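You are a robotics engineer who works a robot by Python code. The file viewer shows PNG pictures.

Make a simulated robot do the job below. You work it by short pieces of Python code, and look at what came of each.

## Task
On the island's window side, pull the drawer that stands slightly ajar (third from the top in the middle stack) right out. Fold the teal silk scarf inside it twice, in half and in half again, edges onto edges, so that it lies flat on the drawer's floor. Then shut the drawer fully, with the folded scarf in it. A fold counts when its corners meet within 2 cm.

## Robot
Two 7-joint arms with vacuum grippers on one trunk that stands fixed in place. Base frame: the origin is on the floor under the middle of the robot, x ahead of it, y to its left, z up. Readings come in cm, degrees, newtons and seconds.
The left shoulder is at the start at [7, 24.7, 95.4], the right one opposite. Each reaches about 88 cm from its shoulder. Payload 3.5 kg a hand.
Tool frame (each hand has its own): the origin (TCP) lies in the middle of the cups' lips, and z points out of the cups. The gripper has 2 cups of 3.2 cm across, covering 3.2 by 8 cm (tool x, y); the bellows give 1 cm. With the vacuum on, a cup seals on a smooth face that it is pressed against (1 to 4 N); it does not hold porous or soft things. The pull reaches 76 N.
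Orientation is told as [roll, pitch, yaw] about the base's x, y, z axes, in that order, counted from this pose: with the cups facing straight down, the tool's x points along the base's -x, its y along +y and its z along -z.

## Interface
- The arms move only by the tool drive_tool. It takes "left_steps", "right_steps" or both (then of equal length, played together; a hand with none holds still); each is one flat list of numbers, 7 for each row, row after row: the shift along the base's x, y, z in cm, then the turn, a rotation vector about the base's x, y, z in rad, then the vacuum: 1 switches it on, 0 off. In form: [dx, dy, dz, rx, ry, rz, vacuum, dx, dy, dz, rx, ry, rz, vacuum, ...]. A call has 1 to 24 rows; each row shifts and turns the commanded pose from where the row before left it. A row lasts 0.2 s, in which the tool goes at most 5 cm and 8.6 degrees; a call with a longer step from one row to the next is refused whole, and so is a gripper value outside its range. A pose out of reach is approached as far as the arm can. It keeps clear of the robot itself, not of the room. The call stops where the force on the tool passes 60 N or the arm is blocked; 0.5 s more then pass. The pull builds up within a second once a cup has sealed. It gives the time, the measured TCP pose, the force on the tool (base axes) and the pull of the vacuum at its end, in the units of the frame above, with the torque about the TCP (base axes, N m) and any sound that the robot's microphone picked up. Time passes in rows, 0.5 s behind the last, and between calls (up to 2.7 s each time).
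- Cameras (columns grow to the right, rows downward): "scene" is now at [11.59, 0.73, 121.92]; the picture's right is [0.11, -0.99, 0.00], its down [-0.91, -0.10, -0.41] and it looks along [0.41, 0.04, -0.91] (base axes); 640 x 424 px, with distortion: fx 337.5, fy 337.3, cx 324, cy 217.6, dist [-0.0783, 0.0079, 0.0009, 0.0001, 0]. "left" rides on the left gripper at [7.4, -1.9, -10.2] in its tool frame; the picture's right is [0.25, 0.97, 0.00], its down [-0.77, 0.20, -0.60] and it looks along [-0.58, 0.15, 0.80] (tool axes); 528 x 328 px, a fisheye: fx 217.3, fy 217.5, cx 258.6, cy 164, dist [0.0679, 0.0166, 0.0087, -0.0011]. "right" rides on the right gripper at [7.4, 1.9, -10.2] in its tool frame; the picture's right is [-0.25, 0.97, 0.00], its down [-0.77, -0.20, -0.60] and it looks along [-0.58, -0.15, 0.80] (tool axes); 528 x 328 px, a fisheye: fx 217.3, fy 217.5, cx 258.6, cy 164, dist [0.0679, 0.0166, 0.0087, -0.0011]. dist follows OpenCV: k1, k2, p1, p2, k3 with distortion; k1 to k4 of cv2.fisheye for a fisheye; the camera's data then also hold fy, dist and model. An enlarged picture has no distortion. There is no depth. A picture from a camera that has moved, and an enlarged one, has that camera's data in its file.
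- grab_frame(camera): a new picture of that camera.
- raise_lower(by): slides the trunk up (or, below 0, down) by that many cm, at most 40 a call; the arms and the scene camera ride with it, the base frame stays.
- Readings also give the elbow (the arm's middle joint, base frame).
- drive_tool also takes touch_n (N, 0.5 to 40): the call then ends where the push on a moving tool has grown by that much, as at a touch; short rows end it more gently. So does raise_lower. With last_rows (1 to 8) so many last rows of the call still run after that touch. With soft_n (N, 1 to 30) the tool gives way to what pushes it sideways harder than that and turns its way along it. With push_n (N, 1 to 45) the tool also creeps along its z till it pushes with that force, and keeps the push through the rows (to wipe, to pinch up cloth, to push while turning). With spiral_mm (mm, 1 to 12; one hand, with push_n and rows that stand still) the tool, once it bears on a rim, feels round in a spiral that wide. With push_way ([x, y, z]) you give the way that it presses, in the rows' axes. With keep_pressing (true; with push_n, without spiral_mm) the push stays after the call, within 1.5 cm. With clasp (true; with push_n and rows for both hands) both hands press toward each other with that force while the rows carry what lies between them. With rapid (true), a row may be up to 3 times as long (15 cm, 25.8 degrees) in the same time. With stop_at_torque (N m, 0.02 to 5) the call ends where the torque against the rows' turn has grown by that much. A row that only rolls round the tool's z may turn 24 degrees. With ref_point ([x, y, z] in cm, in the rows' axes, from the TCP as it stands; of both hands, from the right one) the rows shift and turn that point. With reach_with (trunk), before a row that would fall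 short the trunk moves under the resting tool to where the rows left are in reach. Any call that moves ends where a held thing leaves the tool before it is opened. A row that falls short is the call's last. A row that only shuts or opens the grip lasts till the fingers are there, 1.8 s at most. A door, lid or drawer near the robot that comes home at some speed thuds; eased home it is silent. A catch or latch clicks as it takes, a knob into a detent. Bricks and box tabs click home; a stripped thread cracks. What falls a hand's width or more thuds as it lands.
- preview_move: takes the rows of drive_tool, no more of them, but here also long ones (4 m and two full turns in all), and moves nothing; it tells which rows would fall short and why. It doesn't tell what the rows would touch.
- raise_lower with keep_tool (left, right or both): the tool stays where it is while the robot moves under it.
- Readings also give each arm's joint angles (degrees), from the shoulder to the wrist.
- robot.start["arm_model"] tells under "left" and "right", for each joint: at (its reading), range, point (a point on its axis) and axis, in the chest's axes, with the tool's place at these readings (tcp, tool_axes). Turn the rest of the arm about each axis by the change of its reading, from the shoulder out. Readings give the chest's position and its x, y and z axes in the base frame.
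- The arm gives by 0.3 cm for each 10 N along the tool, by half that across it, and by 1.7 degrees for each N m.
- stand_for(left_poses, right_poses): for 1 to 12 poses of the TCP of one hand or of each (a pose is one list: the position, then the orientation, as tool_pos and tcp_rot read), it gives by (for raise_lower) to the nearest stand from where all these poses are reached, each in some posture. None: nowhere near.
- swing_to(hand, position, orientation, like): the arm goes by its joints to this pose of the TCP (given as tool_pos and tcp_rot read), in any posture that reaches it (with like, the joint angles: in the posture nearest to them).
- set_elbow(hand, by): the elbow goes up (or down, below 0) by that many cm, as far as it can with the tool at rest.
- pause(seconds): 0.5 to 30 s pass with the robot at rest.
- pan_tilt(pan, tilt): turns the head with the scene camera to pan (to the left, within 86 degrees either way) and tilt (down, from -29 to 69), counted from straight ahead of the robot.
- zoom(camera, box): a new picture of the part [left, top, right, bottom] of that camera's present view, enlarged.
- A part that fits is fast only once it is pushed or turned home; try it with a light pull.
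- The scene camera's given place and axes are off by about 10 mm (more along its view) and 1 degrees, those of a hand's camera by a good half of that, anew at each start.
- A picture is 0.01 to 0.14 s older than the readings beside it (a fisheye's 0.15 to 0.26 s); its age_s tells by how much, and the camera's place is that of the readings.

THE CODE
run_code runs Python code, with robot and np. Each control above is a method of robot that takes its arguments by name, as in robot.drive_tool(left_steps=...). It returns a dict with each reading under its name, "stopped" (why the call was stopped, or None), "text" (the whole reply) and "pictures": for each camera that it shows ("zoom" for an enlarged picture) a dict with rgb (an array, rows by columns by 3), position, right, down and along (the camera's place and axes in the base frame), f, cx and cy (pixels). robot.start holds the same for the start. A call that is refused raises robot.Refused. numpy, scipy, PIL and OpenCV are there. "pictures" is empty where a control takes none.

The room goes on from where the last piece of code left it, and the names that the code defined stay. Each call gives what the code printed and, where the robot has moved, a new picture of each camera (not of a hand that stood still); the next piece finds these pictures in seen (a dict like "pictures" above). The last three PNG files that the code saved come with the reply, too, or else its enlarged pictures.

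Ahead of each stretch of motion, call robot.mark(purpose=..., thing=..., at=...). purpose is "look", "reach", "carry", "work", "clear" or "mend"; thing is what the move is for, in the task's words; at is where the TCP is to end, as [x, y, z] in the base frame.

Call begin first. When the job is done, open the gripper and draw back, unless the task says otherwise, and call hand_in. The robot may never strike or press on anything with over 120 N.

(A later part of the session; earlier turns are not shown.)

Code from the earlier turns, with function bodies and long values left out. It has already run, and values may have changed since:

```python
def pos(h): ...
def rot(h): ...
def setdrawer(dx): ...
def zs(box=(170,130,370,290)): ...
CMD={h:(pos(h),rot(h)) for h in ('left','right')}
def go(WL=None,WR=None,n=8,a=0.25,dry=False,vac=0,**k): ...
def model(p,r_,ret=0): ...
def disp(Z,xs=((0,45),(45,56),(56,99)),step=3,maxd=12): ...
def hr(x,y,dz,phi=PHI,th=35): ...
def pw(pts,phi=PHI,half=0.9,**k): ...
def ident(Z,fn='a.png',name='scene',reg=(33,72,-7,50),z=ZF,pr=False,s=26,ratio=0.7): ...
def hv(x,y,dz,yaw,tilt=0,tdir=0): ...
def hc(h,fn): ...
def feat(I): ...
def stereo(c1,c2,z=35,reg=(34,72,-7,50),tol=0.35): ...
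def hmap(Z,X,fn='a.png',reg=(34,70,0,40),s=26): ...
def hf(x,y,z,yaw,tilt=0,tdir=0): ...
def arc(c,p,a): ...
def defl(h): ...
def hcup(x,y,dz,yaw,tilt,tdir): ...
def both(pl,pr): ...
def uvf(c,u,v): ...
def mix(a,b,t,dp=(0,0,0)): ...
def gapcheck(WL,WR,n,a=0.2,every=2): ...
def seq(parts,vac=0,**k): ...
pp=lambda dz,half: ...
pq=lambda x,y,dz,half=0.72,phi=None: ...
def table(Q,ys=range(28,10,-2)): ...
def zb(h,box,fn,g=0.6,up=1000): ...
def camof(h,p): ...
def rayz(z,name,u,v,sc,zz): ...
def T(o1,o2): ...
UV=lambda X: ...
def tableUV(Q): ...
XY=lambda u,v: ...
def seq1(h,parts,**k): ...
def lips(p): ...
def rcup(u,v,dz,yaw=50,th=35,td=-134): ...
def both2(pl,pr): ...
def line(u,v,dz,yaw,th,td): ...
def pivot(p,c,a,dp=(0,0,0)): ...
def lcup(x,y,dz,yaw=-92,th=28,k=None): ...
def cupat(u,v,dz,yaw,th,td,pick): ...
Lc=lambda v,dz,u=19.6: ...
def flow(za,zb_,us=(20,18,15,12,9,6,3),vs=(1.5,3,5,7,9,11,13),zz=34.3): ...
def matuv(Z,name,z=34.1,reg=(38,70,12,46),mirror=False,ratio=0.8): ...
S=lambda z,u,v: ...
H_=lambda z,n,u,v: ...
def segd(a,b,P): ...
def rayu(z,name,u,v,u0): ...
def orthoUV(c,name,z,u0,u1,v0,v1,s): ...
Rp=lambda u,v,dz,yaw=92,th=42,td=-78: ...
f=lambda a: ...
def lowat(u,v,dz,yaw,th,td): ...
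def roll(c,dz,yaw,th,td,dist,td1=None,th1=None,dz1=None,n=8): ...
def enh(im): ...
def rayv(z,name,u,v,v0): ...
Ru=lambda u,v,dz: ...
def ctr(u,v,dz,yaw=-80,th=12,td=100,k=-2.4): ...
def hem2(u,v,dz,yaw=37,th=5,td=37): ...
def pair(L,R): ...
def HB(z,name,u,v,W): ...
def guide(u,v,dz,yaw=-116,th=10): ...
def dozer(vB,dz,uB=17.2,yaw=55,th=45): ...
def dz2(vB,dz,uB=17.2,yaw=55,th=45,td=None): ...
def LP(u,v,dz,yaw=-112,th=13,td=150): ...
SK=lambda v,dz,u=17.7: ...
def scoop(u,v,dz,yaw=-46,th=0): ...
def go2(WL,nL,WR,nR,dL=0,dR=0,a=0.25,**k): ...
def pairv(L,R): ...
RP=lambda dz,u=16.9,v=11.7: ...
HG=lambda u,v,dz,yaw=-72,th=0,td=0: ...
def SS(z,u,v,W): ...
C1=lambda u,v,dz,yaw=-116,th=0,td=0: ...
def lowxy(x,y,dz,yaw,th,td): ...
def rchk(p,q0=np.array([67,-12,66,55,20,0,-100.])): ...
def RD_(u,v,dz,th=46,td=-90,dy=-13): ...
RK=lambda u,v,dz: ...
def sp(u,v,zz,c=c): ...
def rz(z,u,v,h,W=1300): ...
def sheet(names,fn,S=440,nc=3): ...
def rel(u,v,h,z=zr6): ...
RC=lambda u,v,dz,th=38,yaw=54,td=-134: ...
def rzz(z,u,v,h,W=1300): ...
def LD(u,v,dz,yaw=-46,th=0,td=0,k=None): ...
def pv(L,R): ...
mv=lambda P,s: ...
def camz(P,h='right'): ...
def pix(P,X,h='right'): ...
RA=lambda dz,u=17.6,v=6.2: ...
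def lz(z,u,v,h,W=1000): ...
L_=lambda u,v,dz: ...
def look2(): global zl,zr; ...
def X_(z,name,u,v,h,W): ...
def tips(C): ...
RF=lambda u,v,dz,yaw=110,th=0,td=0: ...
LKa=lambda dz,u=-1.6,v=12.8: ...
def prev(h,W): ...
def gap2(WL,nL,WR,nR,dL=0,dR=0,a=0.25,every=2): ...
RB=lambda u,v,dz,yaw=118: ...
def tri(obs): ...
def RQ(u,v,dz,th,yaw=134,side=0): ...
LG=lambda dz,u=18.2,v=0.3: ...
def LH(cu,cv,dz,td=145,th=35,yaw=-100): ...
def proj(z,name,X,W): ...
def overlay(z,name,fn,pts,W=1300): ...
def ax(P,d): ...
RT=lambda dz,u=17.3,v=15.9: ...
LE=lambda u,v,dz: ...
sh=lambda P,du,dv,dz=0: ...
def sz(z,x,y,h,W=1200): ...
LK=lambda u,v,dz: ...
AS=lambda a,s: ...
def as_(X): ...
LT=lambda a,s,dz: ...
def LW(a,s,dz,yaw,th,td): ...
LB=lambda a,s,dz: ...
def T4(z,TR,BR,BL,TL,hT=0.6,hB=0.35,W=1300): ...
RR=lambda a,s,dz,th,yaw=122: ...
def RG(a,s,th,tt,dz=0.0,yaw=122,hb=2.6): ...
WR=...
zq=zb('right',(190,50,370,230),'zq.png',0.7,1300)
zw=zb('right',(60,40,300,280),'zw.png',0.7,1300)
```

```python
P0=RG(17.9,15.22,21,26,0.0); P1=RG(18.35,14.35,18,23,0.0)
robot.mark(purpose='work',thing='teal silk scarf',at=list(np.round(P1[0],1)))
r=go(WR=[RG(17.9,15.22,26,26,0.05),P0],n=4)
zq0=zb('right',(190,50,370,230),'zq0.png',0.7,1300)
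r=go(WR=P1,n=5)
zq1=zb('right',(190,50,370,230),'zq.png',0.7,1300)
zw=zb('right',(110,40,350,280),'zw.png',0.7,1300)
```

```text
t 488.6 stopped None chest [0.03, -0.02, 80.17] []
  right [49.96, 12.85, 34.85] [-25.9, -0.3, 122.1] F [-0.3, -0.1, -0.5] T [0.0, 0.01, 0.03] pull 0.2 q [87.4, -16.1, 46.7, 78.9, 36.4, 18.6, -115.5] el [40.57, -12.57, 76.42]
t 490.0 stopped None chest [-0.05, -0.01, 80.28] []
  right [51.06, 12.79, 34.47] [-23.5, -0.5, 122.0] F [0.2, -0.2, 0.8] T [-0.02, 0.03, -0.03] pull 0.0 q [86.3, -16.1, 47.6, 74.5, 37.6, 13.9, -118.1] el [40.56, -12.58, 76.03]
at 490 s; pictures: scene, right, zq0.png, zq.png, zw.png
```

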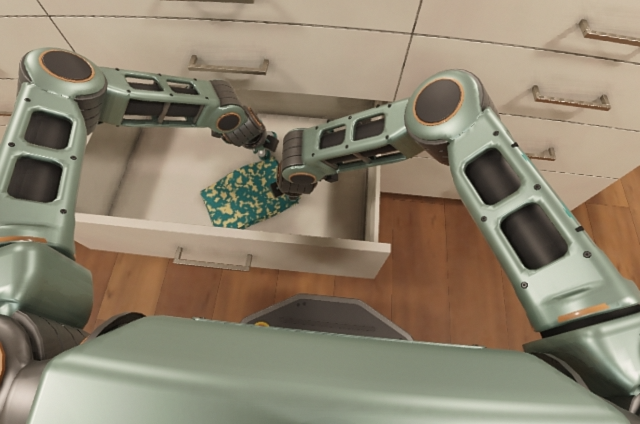

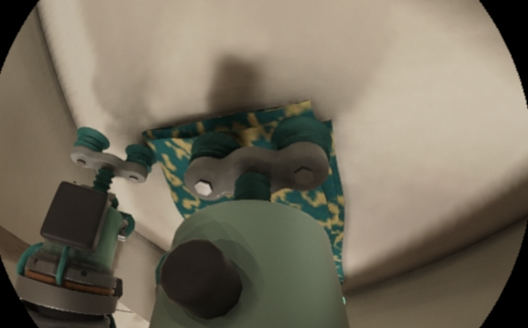

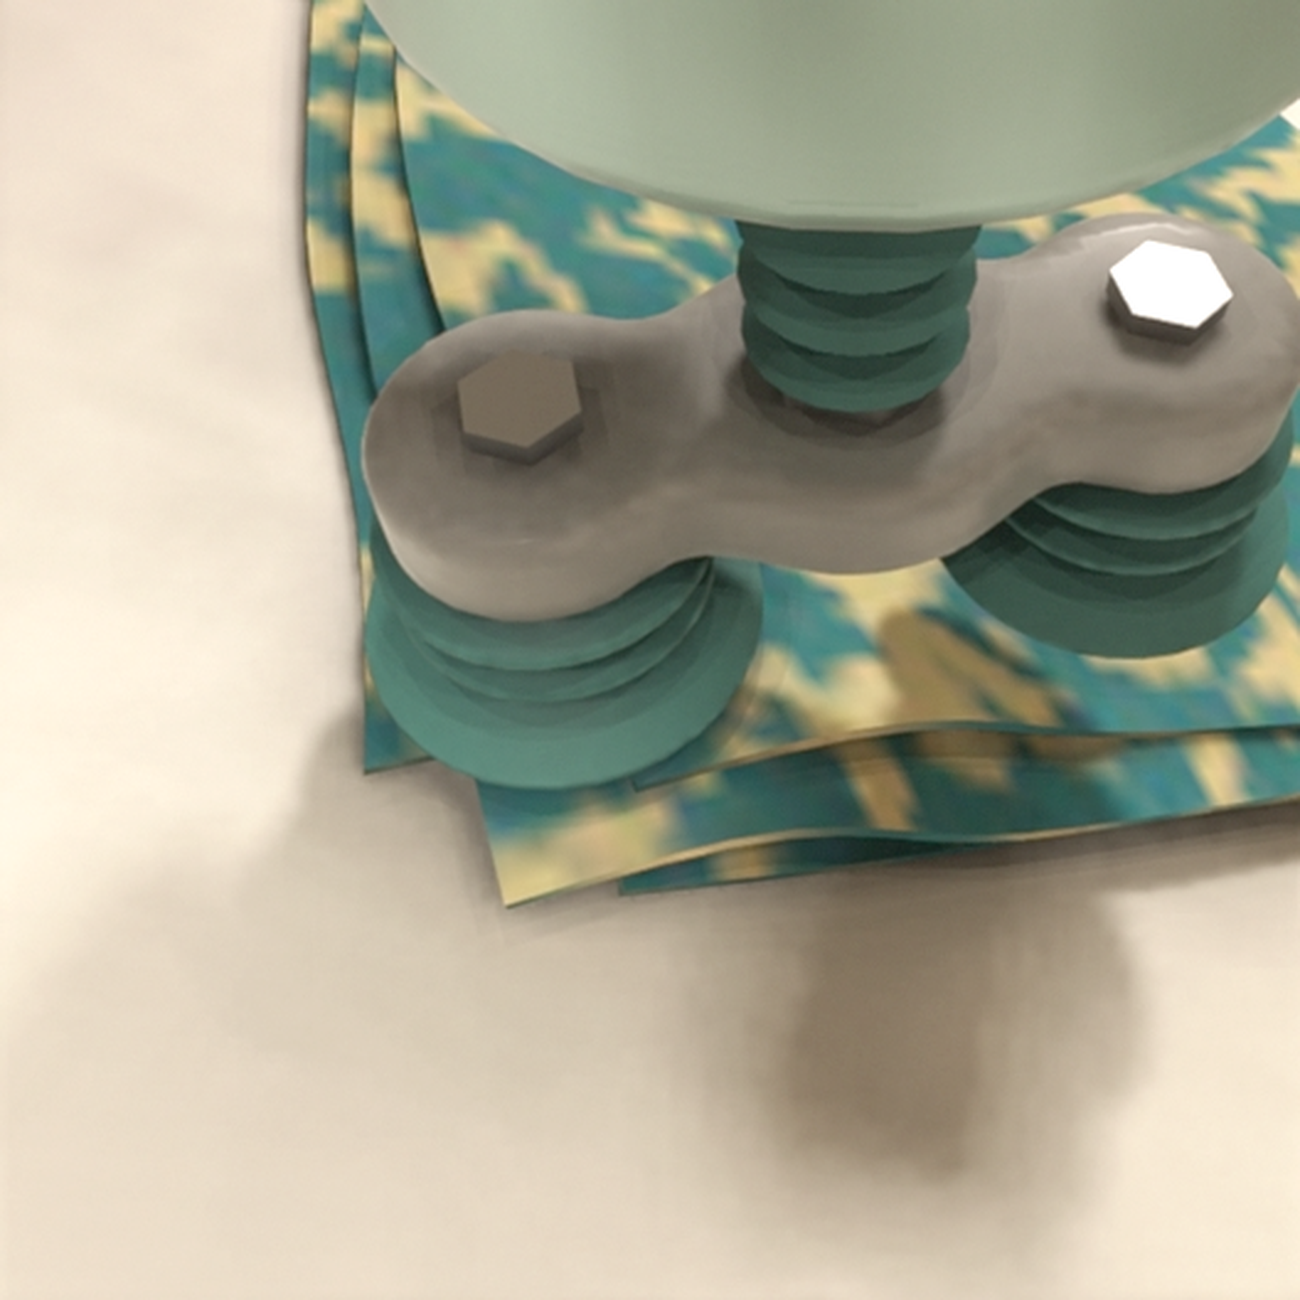

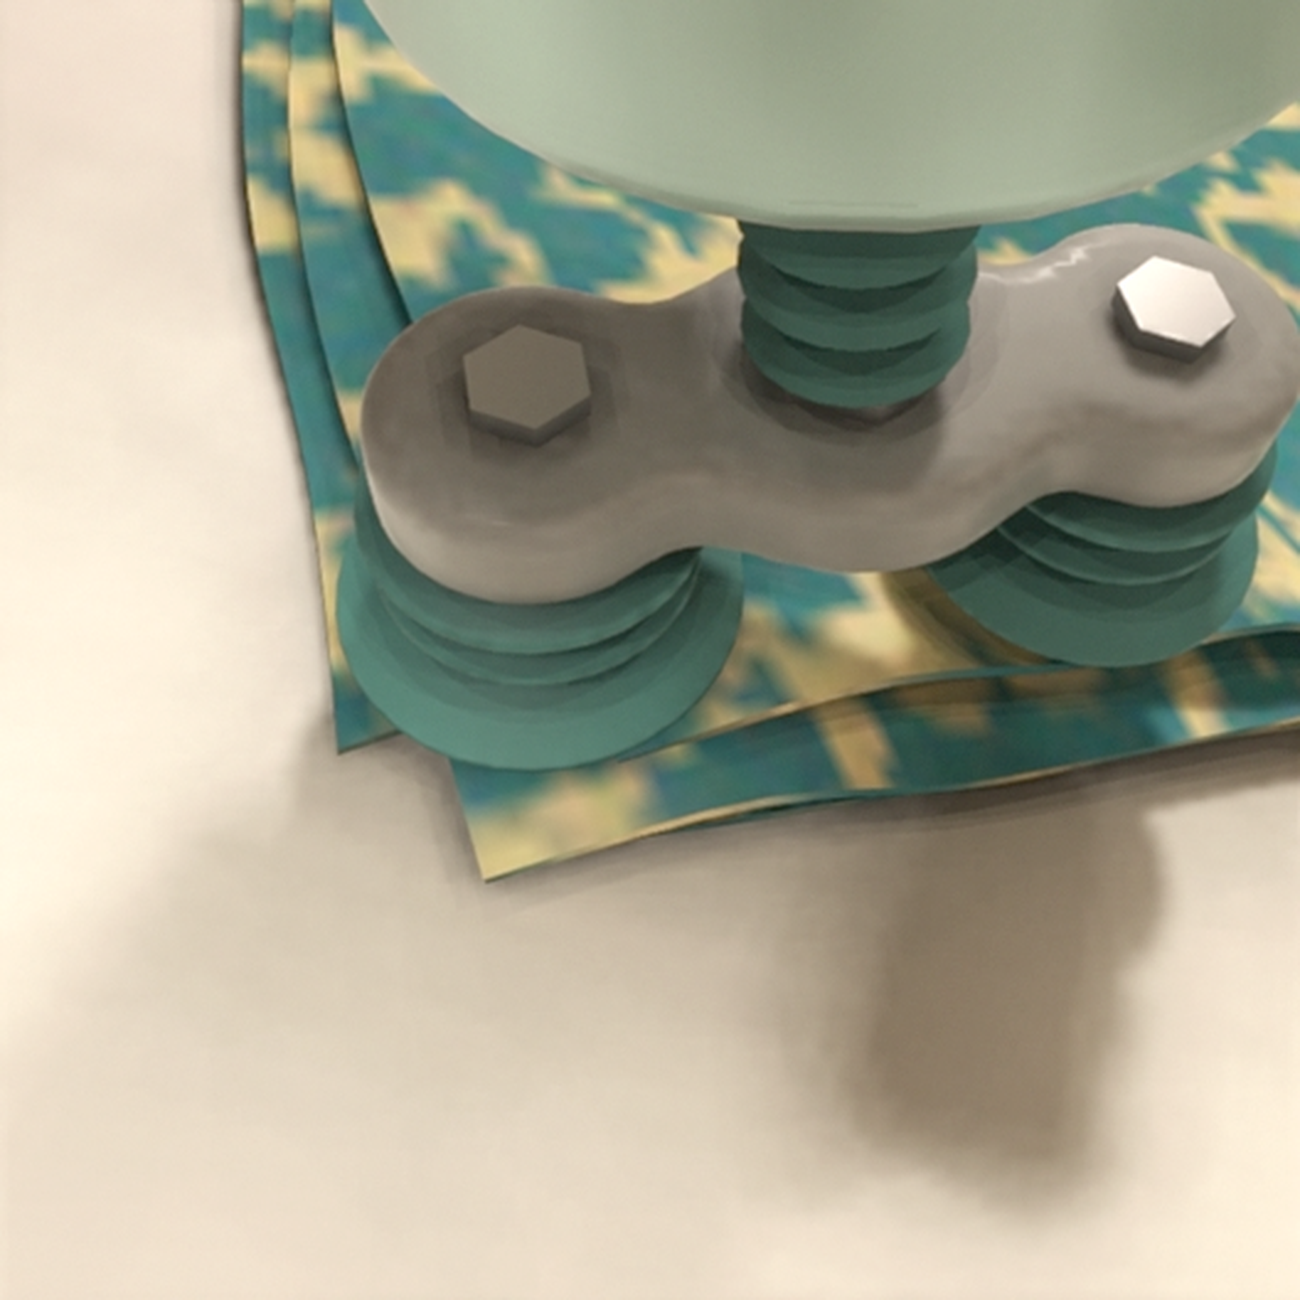

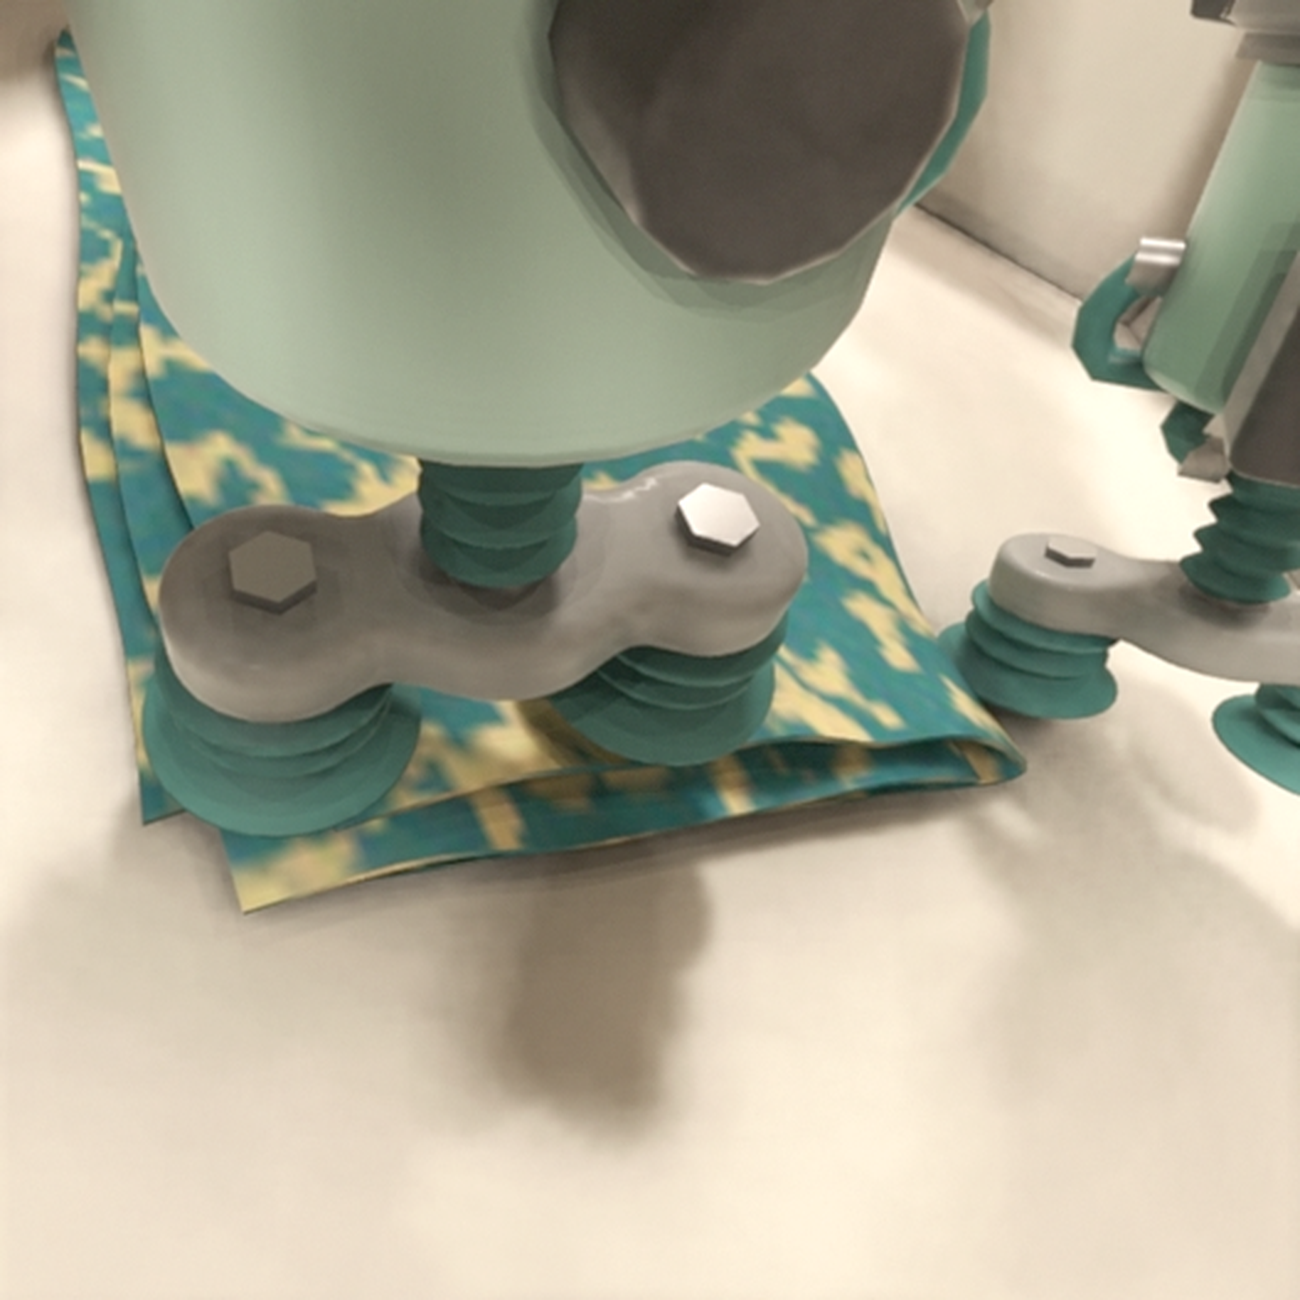

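```python
T4(zq0,(635,792),(507,908),(365,773),(619,893))
T4(zq1,(620,762),(486,882),(338,753),None)
print('TL side',[as_(X_(zq1,'right',*p,0.06,1300)) for p in [(670,833),(800,812)]])
print('G',as_(X_(zw,'right',1026,768,0.5,1300)),"G'",as_(X_(zw,'right',984,782,0.4,1300)))
P2=RG(18.35,14.45,2,11,0.0)
print(pv(CMD['left'],P2)[:6])
robot.mark(purpose='work',thing='teal silk scarf',at=list(np.round(P2[0],1)))
r=go(WR=[RG(18.35,14.4,10,17,0.0),P2],n=7)
zq2=zb('right',(190,50,370,230),'zq.png',0.7,1300)
zw=zb('right',(110,40,350,280),'zw.png',0.7,1300)
```

```text
{'TR': [19.54, 13.28], 'BR': [20.28, 14.32], 'BL': [19.05, 15.19], 'TL': [20.12, 13.33]}
{'TR-BR': 1.3, 'TR-BL': 2.03, 'TR-TL': 0.79, 'BR-BL': 1.53, 'BR-TL': 1.04, 'BL-TL': 2.15}
{'TR': [20.05, 12.56], 'BR': [20.81, 13.62], 'BL': [19.61, 14.54]}
{'TR-BR': 1.33, 'TR-BL': 2.09, 'BR-BL': 1.53}
TL side [array([20.41, 12.05,  0.06]), array([20.31, 10.87,  0.06])]
G [19.43 -0.42  0.5 ] G' [19.63  0.79  0.4 ]
(np.float64(3.9119801612685974), (11, 12), (4.7, 'h2', 14), (8.9, 'wallR', 9), np.float64(4.6323849471109855e-06), np.float64(0.0008127439127398006))
t 491.7 stopped None chest [-0.05, -0.01, 80.31] []
  right [51.32, 13.02, 33.55] [-11.3, -0.2, 122.1] F [0.9, -0.5, 1.8] T [-0.01, 0.03, -0.03] pull 0.0 q [82.5, -20.5, 49.9, 59.3, 46.9, -2.6, -125.0] el [39.19, -9.61, 74.09]
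at 492 s; pictures: scene, right, zq.png, zw.png
```

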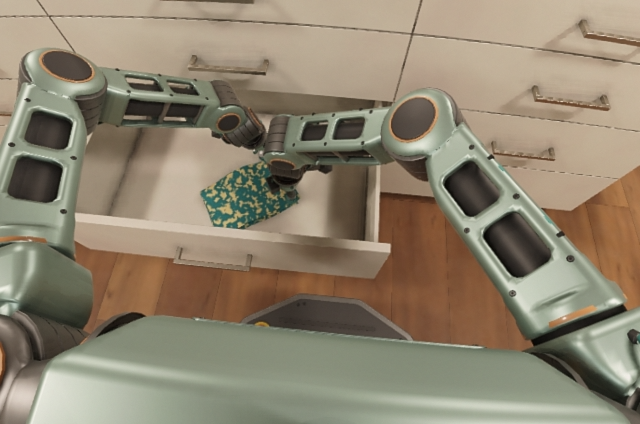

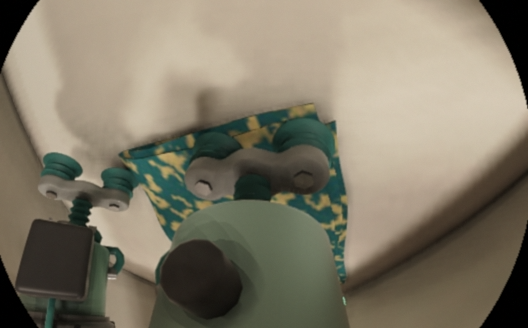

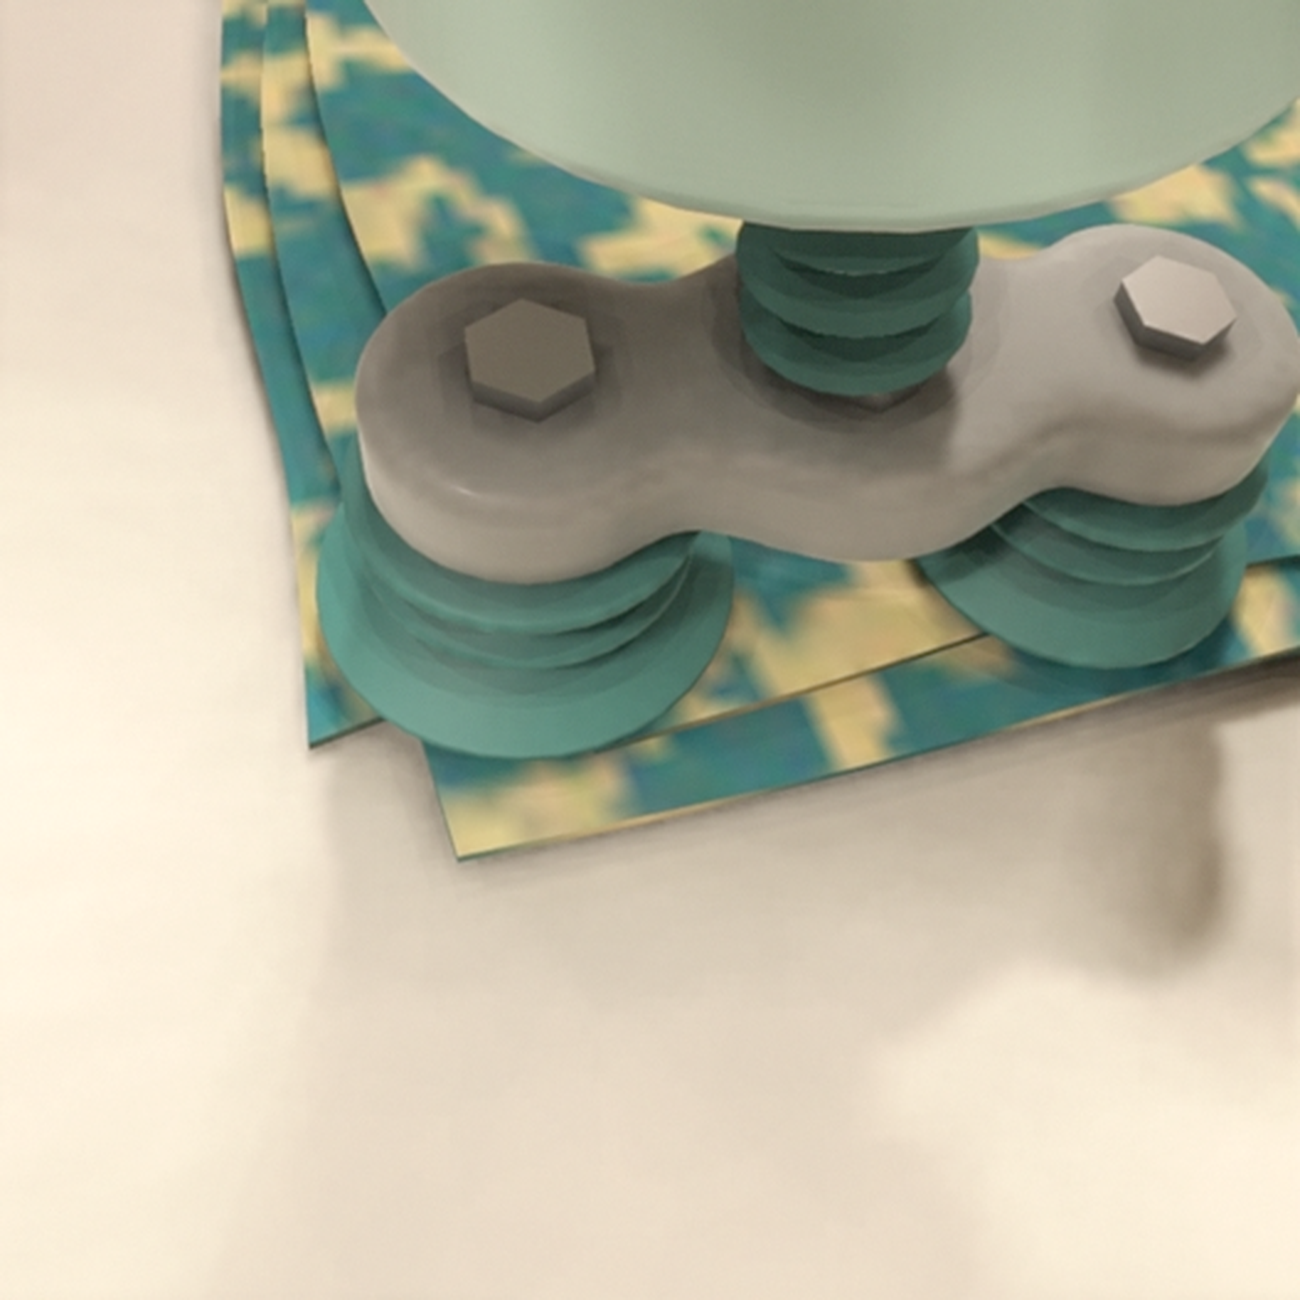

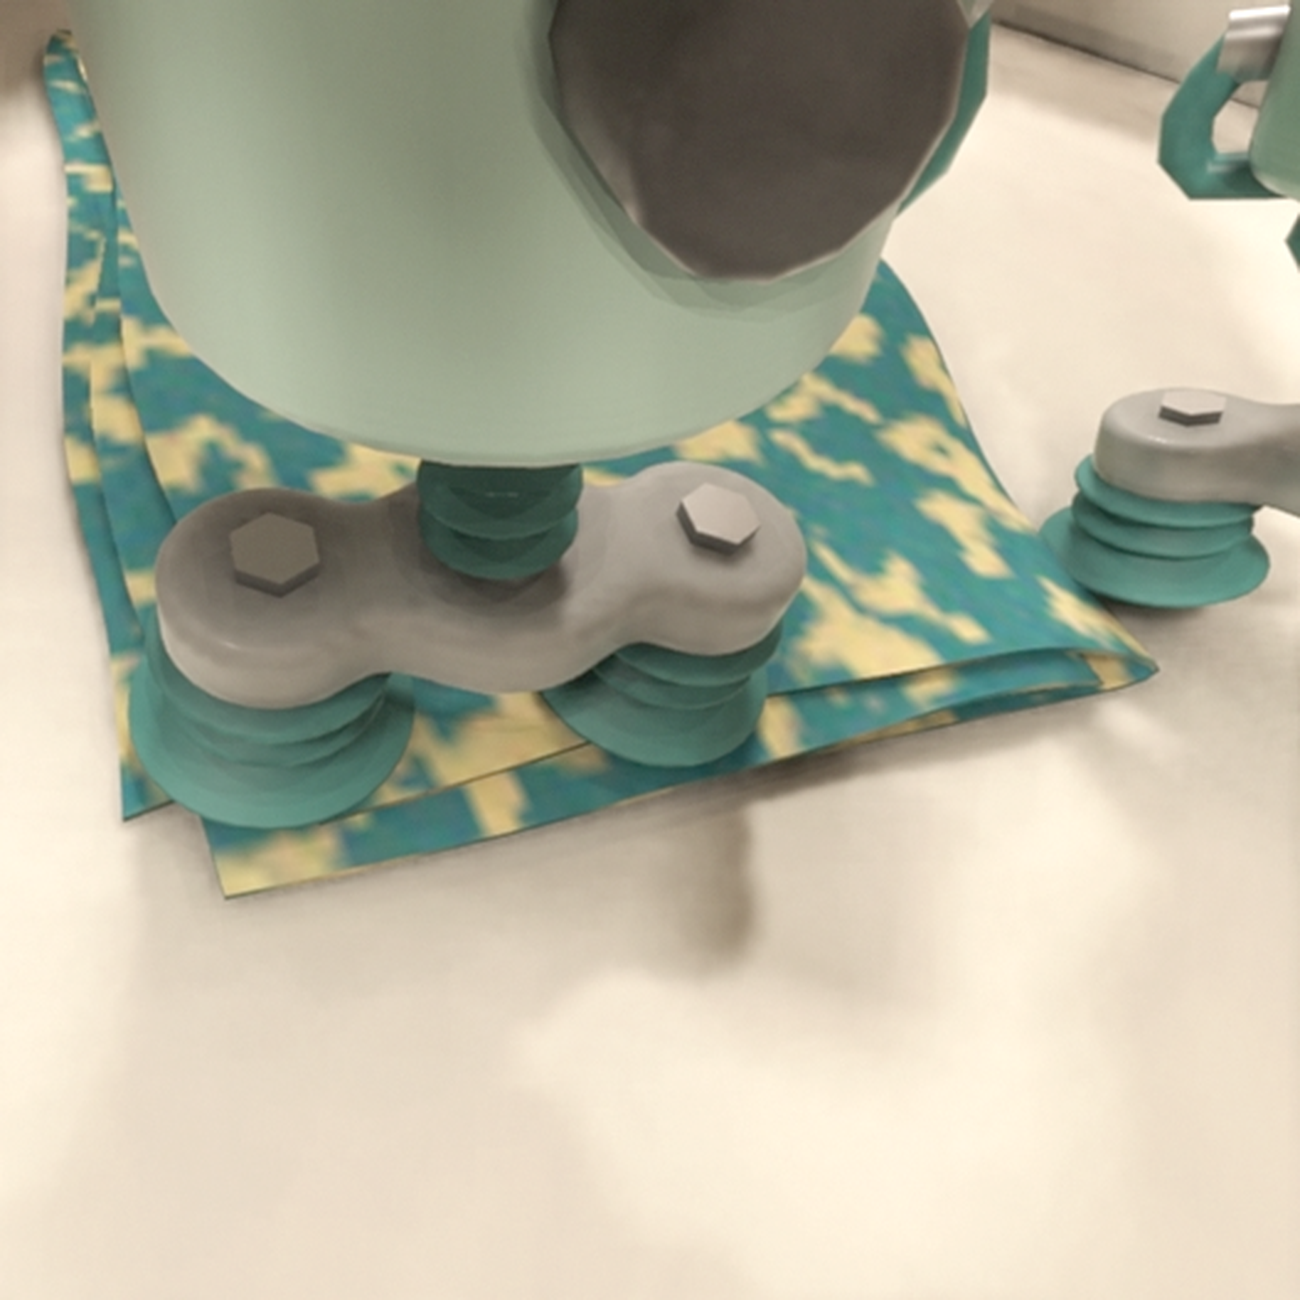

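```python
T4(zq2,(597,752),(458,859),(310,748),None,hT=0.4,hB=0.25)
print('G',as_(X_(zw,'right',1159,668,0.5,1300)),"G'",as_(X_(zw,'right',1104,687,0.4,1300)))
zg=zb('right',(105,115,185,195),'zg.png',0.7,1200)
zl=zb('left',(130,60,290,220),'zl.png',0.7,1200)
```

```text
{'TR': [19.95, 12.6], 'BR': [20.54, 13.66], 'BL': [19.45, 14.61]}
{'TR-BR': 1.21, 'TR-BL': 2.09, 'BR-BL': 1.45}
G [19.46  0.04  0.5 ] G' [19.6   1.15  0.4 ]
at 492 s; pictures: zg.png, zl.png
```

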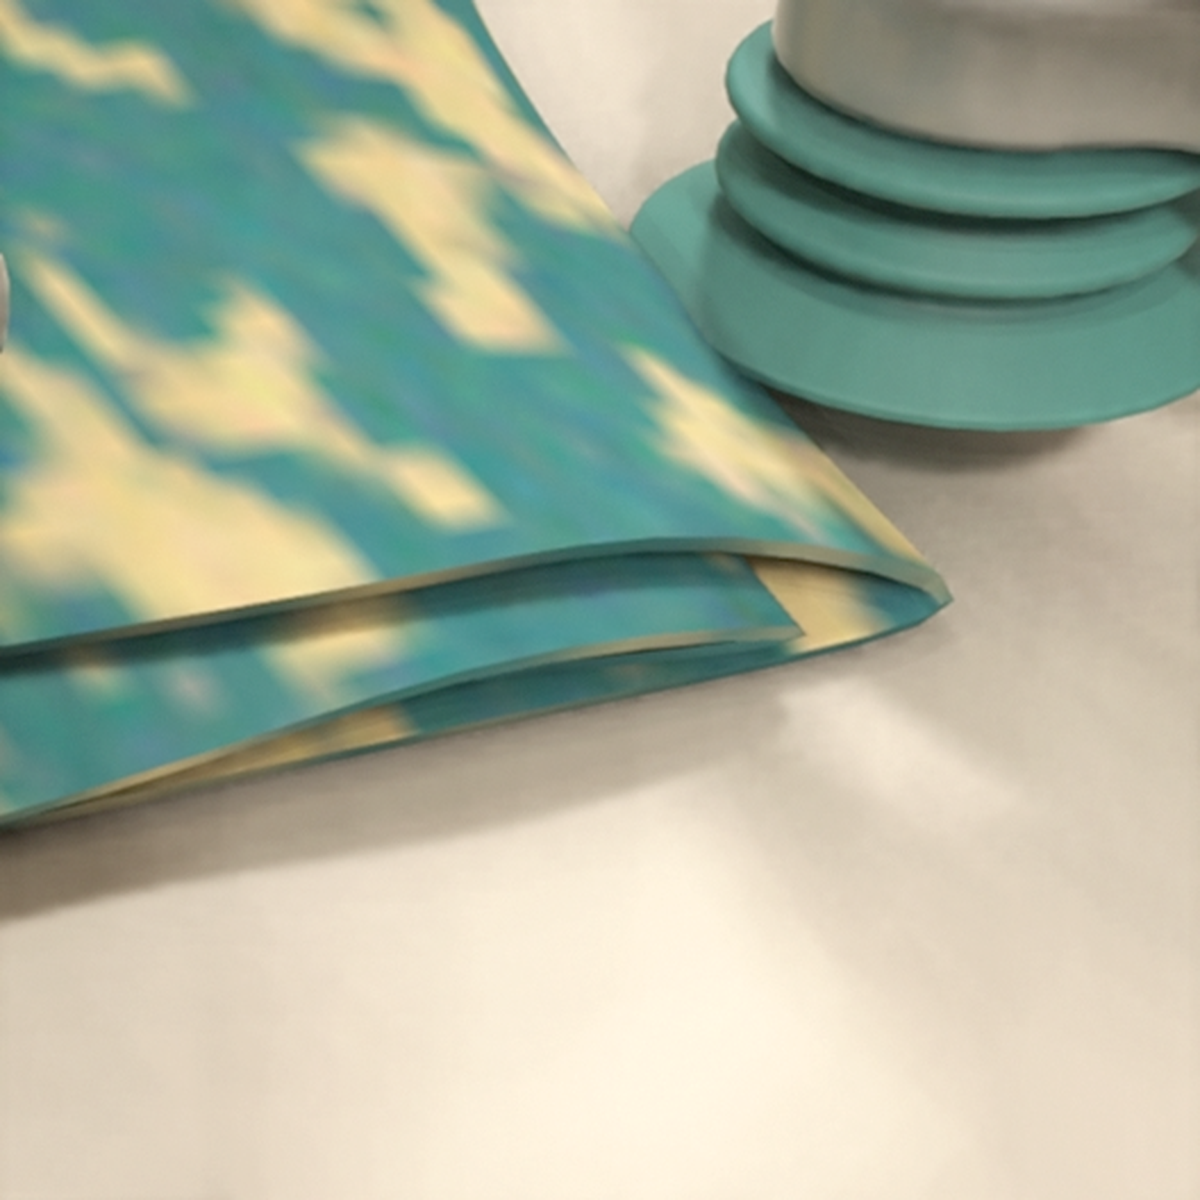

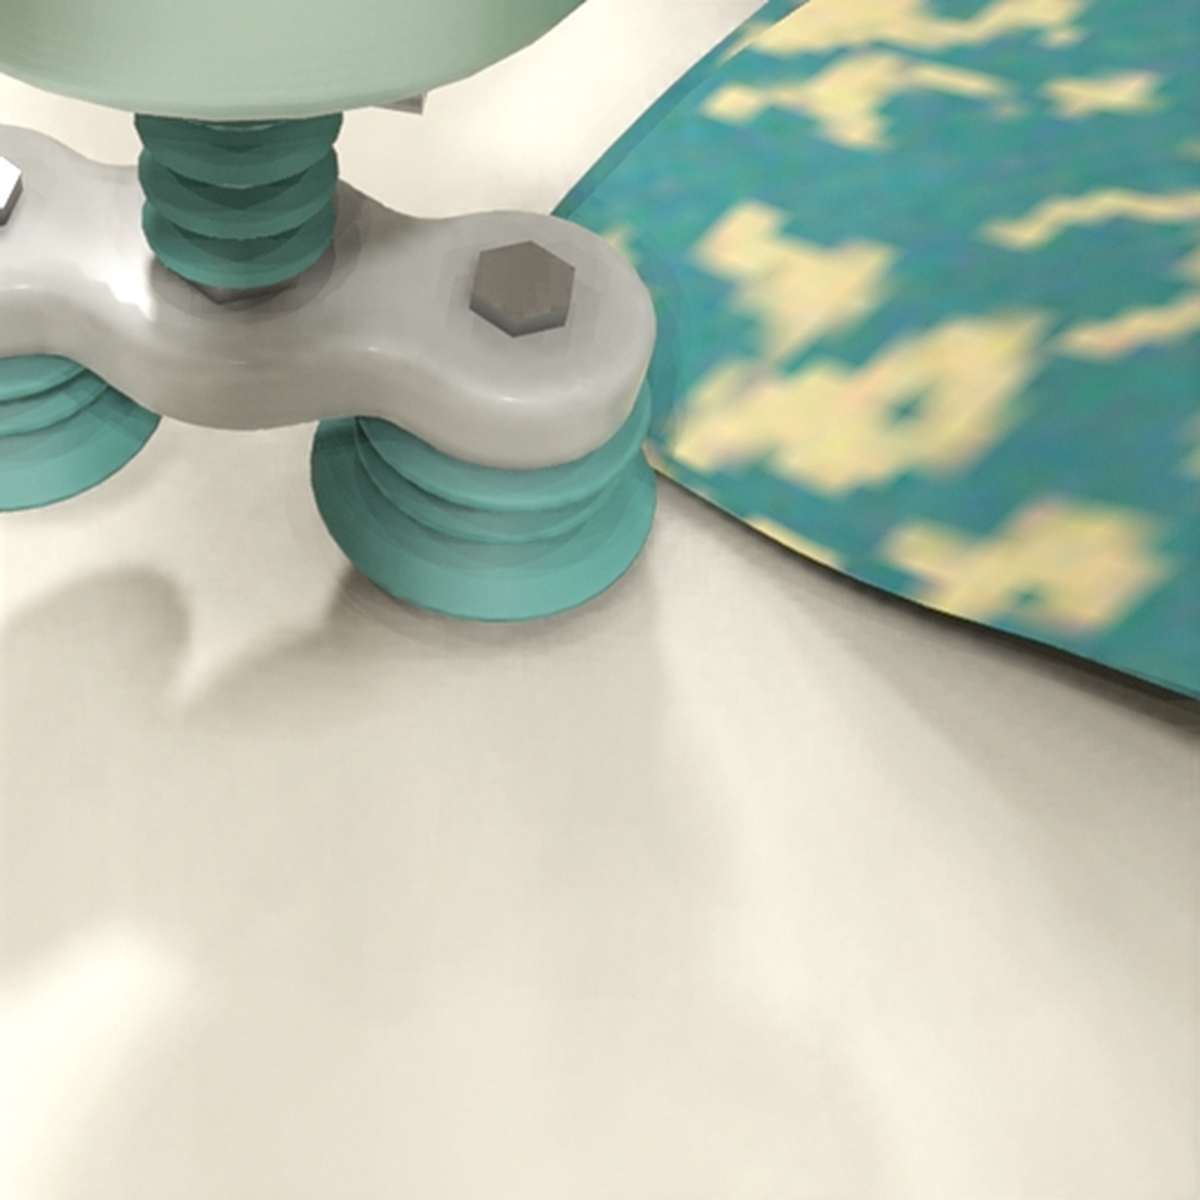

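```python
for yaw in (122,132,142):
  for th,tt in ((26,31),(30,35),(34,39)):
    P=RG(18.35,14.45,th,tt,0,yaw); g=pv(CMD['left'],P); print(yaw,th,tt,'gap %.1f'%g[0],g[3],'err %.1f'%g[5],np.round(g[7]),'cam %.1f'%camz(P))
for yaw in (122,132,142):
    P=RG(18.9,13.3,2,11,0,yaw); g=pv(CMD['left'],P); print(yaw,'gap %.1f'%g[0],g[1],g[3],'err %.1f'%g[5],np.round(g[7]),'cam %.1f'%camz(P))
```

```text
122 26 31 gap 5.5 (3.6, 'front', 17) err 0.0 [  85.  -13.   49.   80.   35.   26. -119.] cam 10.4
122 30 35 gap 5.6 (2.5, 'front', 17) err 0.0 [  85.  -13.   47.   83.   32.   31. -119.] cam 10.1
122 34 39 gap 5.7 (1.5, 'front', 17) err 0.0 [  86.  -12.   46.   86.   29.   37. -119.] cam 9.8
132 26 31 gap 5.6 (4.2, 'front', 17) err 0.0 [  86.  -12.   47.   82.   28.   23. -130.] cam 10.4
132 30 35 gap 5.7 (3.3, 'front', 17) err 0.0 [  86.  -11.   45.   84.   24.   28. -130.] cam 10.1
132 34 39 gap 5.8 (2.4, 'front', 17) err 0.0 [  87.  -10.   43.   87.   19.   32. -131.] cam 9.8
142 26 31 gap 6.0 (5.0, 'front', 17) err 0.0 [  87.  -11.   45.   82.   22.   18. -140.] cam 10.4
142 30 35 gap 6.0 (4.2, 'front', 17) err 0.0 [  87.   -9.   44.   84.   18.   22. -142.] cam 10.1
142 34 39 gap 6.1 (3.5, 'front', 17) err 0.0 [  87.   -8.   42.   87.   12.   27. -144.] cam 9.8
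122 gap 2.8 (11, 12) (9.0, 'wallR', 9) err 0.0 [  82.  -22.   49.   55.   47.   -5. -127.] cam 10.7
132 gap 2.9 (11, 12) (9.9, 'wallR', 9) err 0.0 [  83.  -22.   47.   56.   44.   -8. -134.] cam 10.7
142 gap 3.1 (30, 30) (9.9, 'front', 14) err 0.0 [  84.  -23.   44.   57.   40.  -10. -142.] cam 10.7
at 492 s; pictures: none, as the robot has not moved
```

```python
P3=RG(18.35,14.45,31,36,0.0); P4=RG(18.65,13.9,31,36,0.0)
robot.mark(purpose='work',thing='teal silk scarf',at=list(np.round(P4[0],1)))
r=go(WR=[RG(18.35,14.45,11,18,0),RG(18.35,14.45,21,27,0),P3],n=8)
zq3=zb('right',(190,50,370,230),'zq0.png',0.7,1300)
r=go(WR=P4,n=4)
zq4=zb('right',(190,50,370,230),'zq.png',0.7,1300)
zw=zb('right',(110,20,350,260),'zw.png',0.7,1300)
```

```text
t 493.8 stopped None chest [0.01, 0.11, 80.74] []
  right [50.69, 12.63, 35.55] [-36.1, -0.5, 122.0] F [0.4, 0.0, -0.3] T [0.02, -0.01, 0.02] pull 0.0 q [84.4, -11.8, 47.9, 83.2, 31.0, 32.9, -120.6] el [41.5, -15.12, 75.07]
t 494.9 stopped None chest [0.01, 0.11, 80.74] []
  right [51.12, 12.73, 35.43] [-36.0, -0.4, 122.0] F [-0.1, 1.4, 0.3] T [0.02, 0.01, 0.0] pull 0.1 q [84.4, -11.9, 47.7, 82.3, 30.6, 32.0, -121.0] el [41.35, -15.04, 75.35]
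at 495 s; pictures: scene, right, zq0.png, zq.png, zw.png
```

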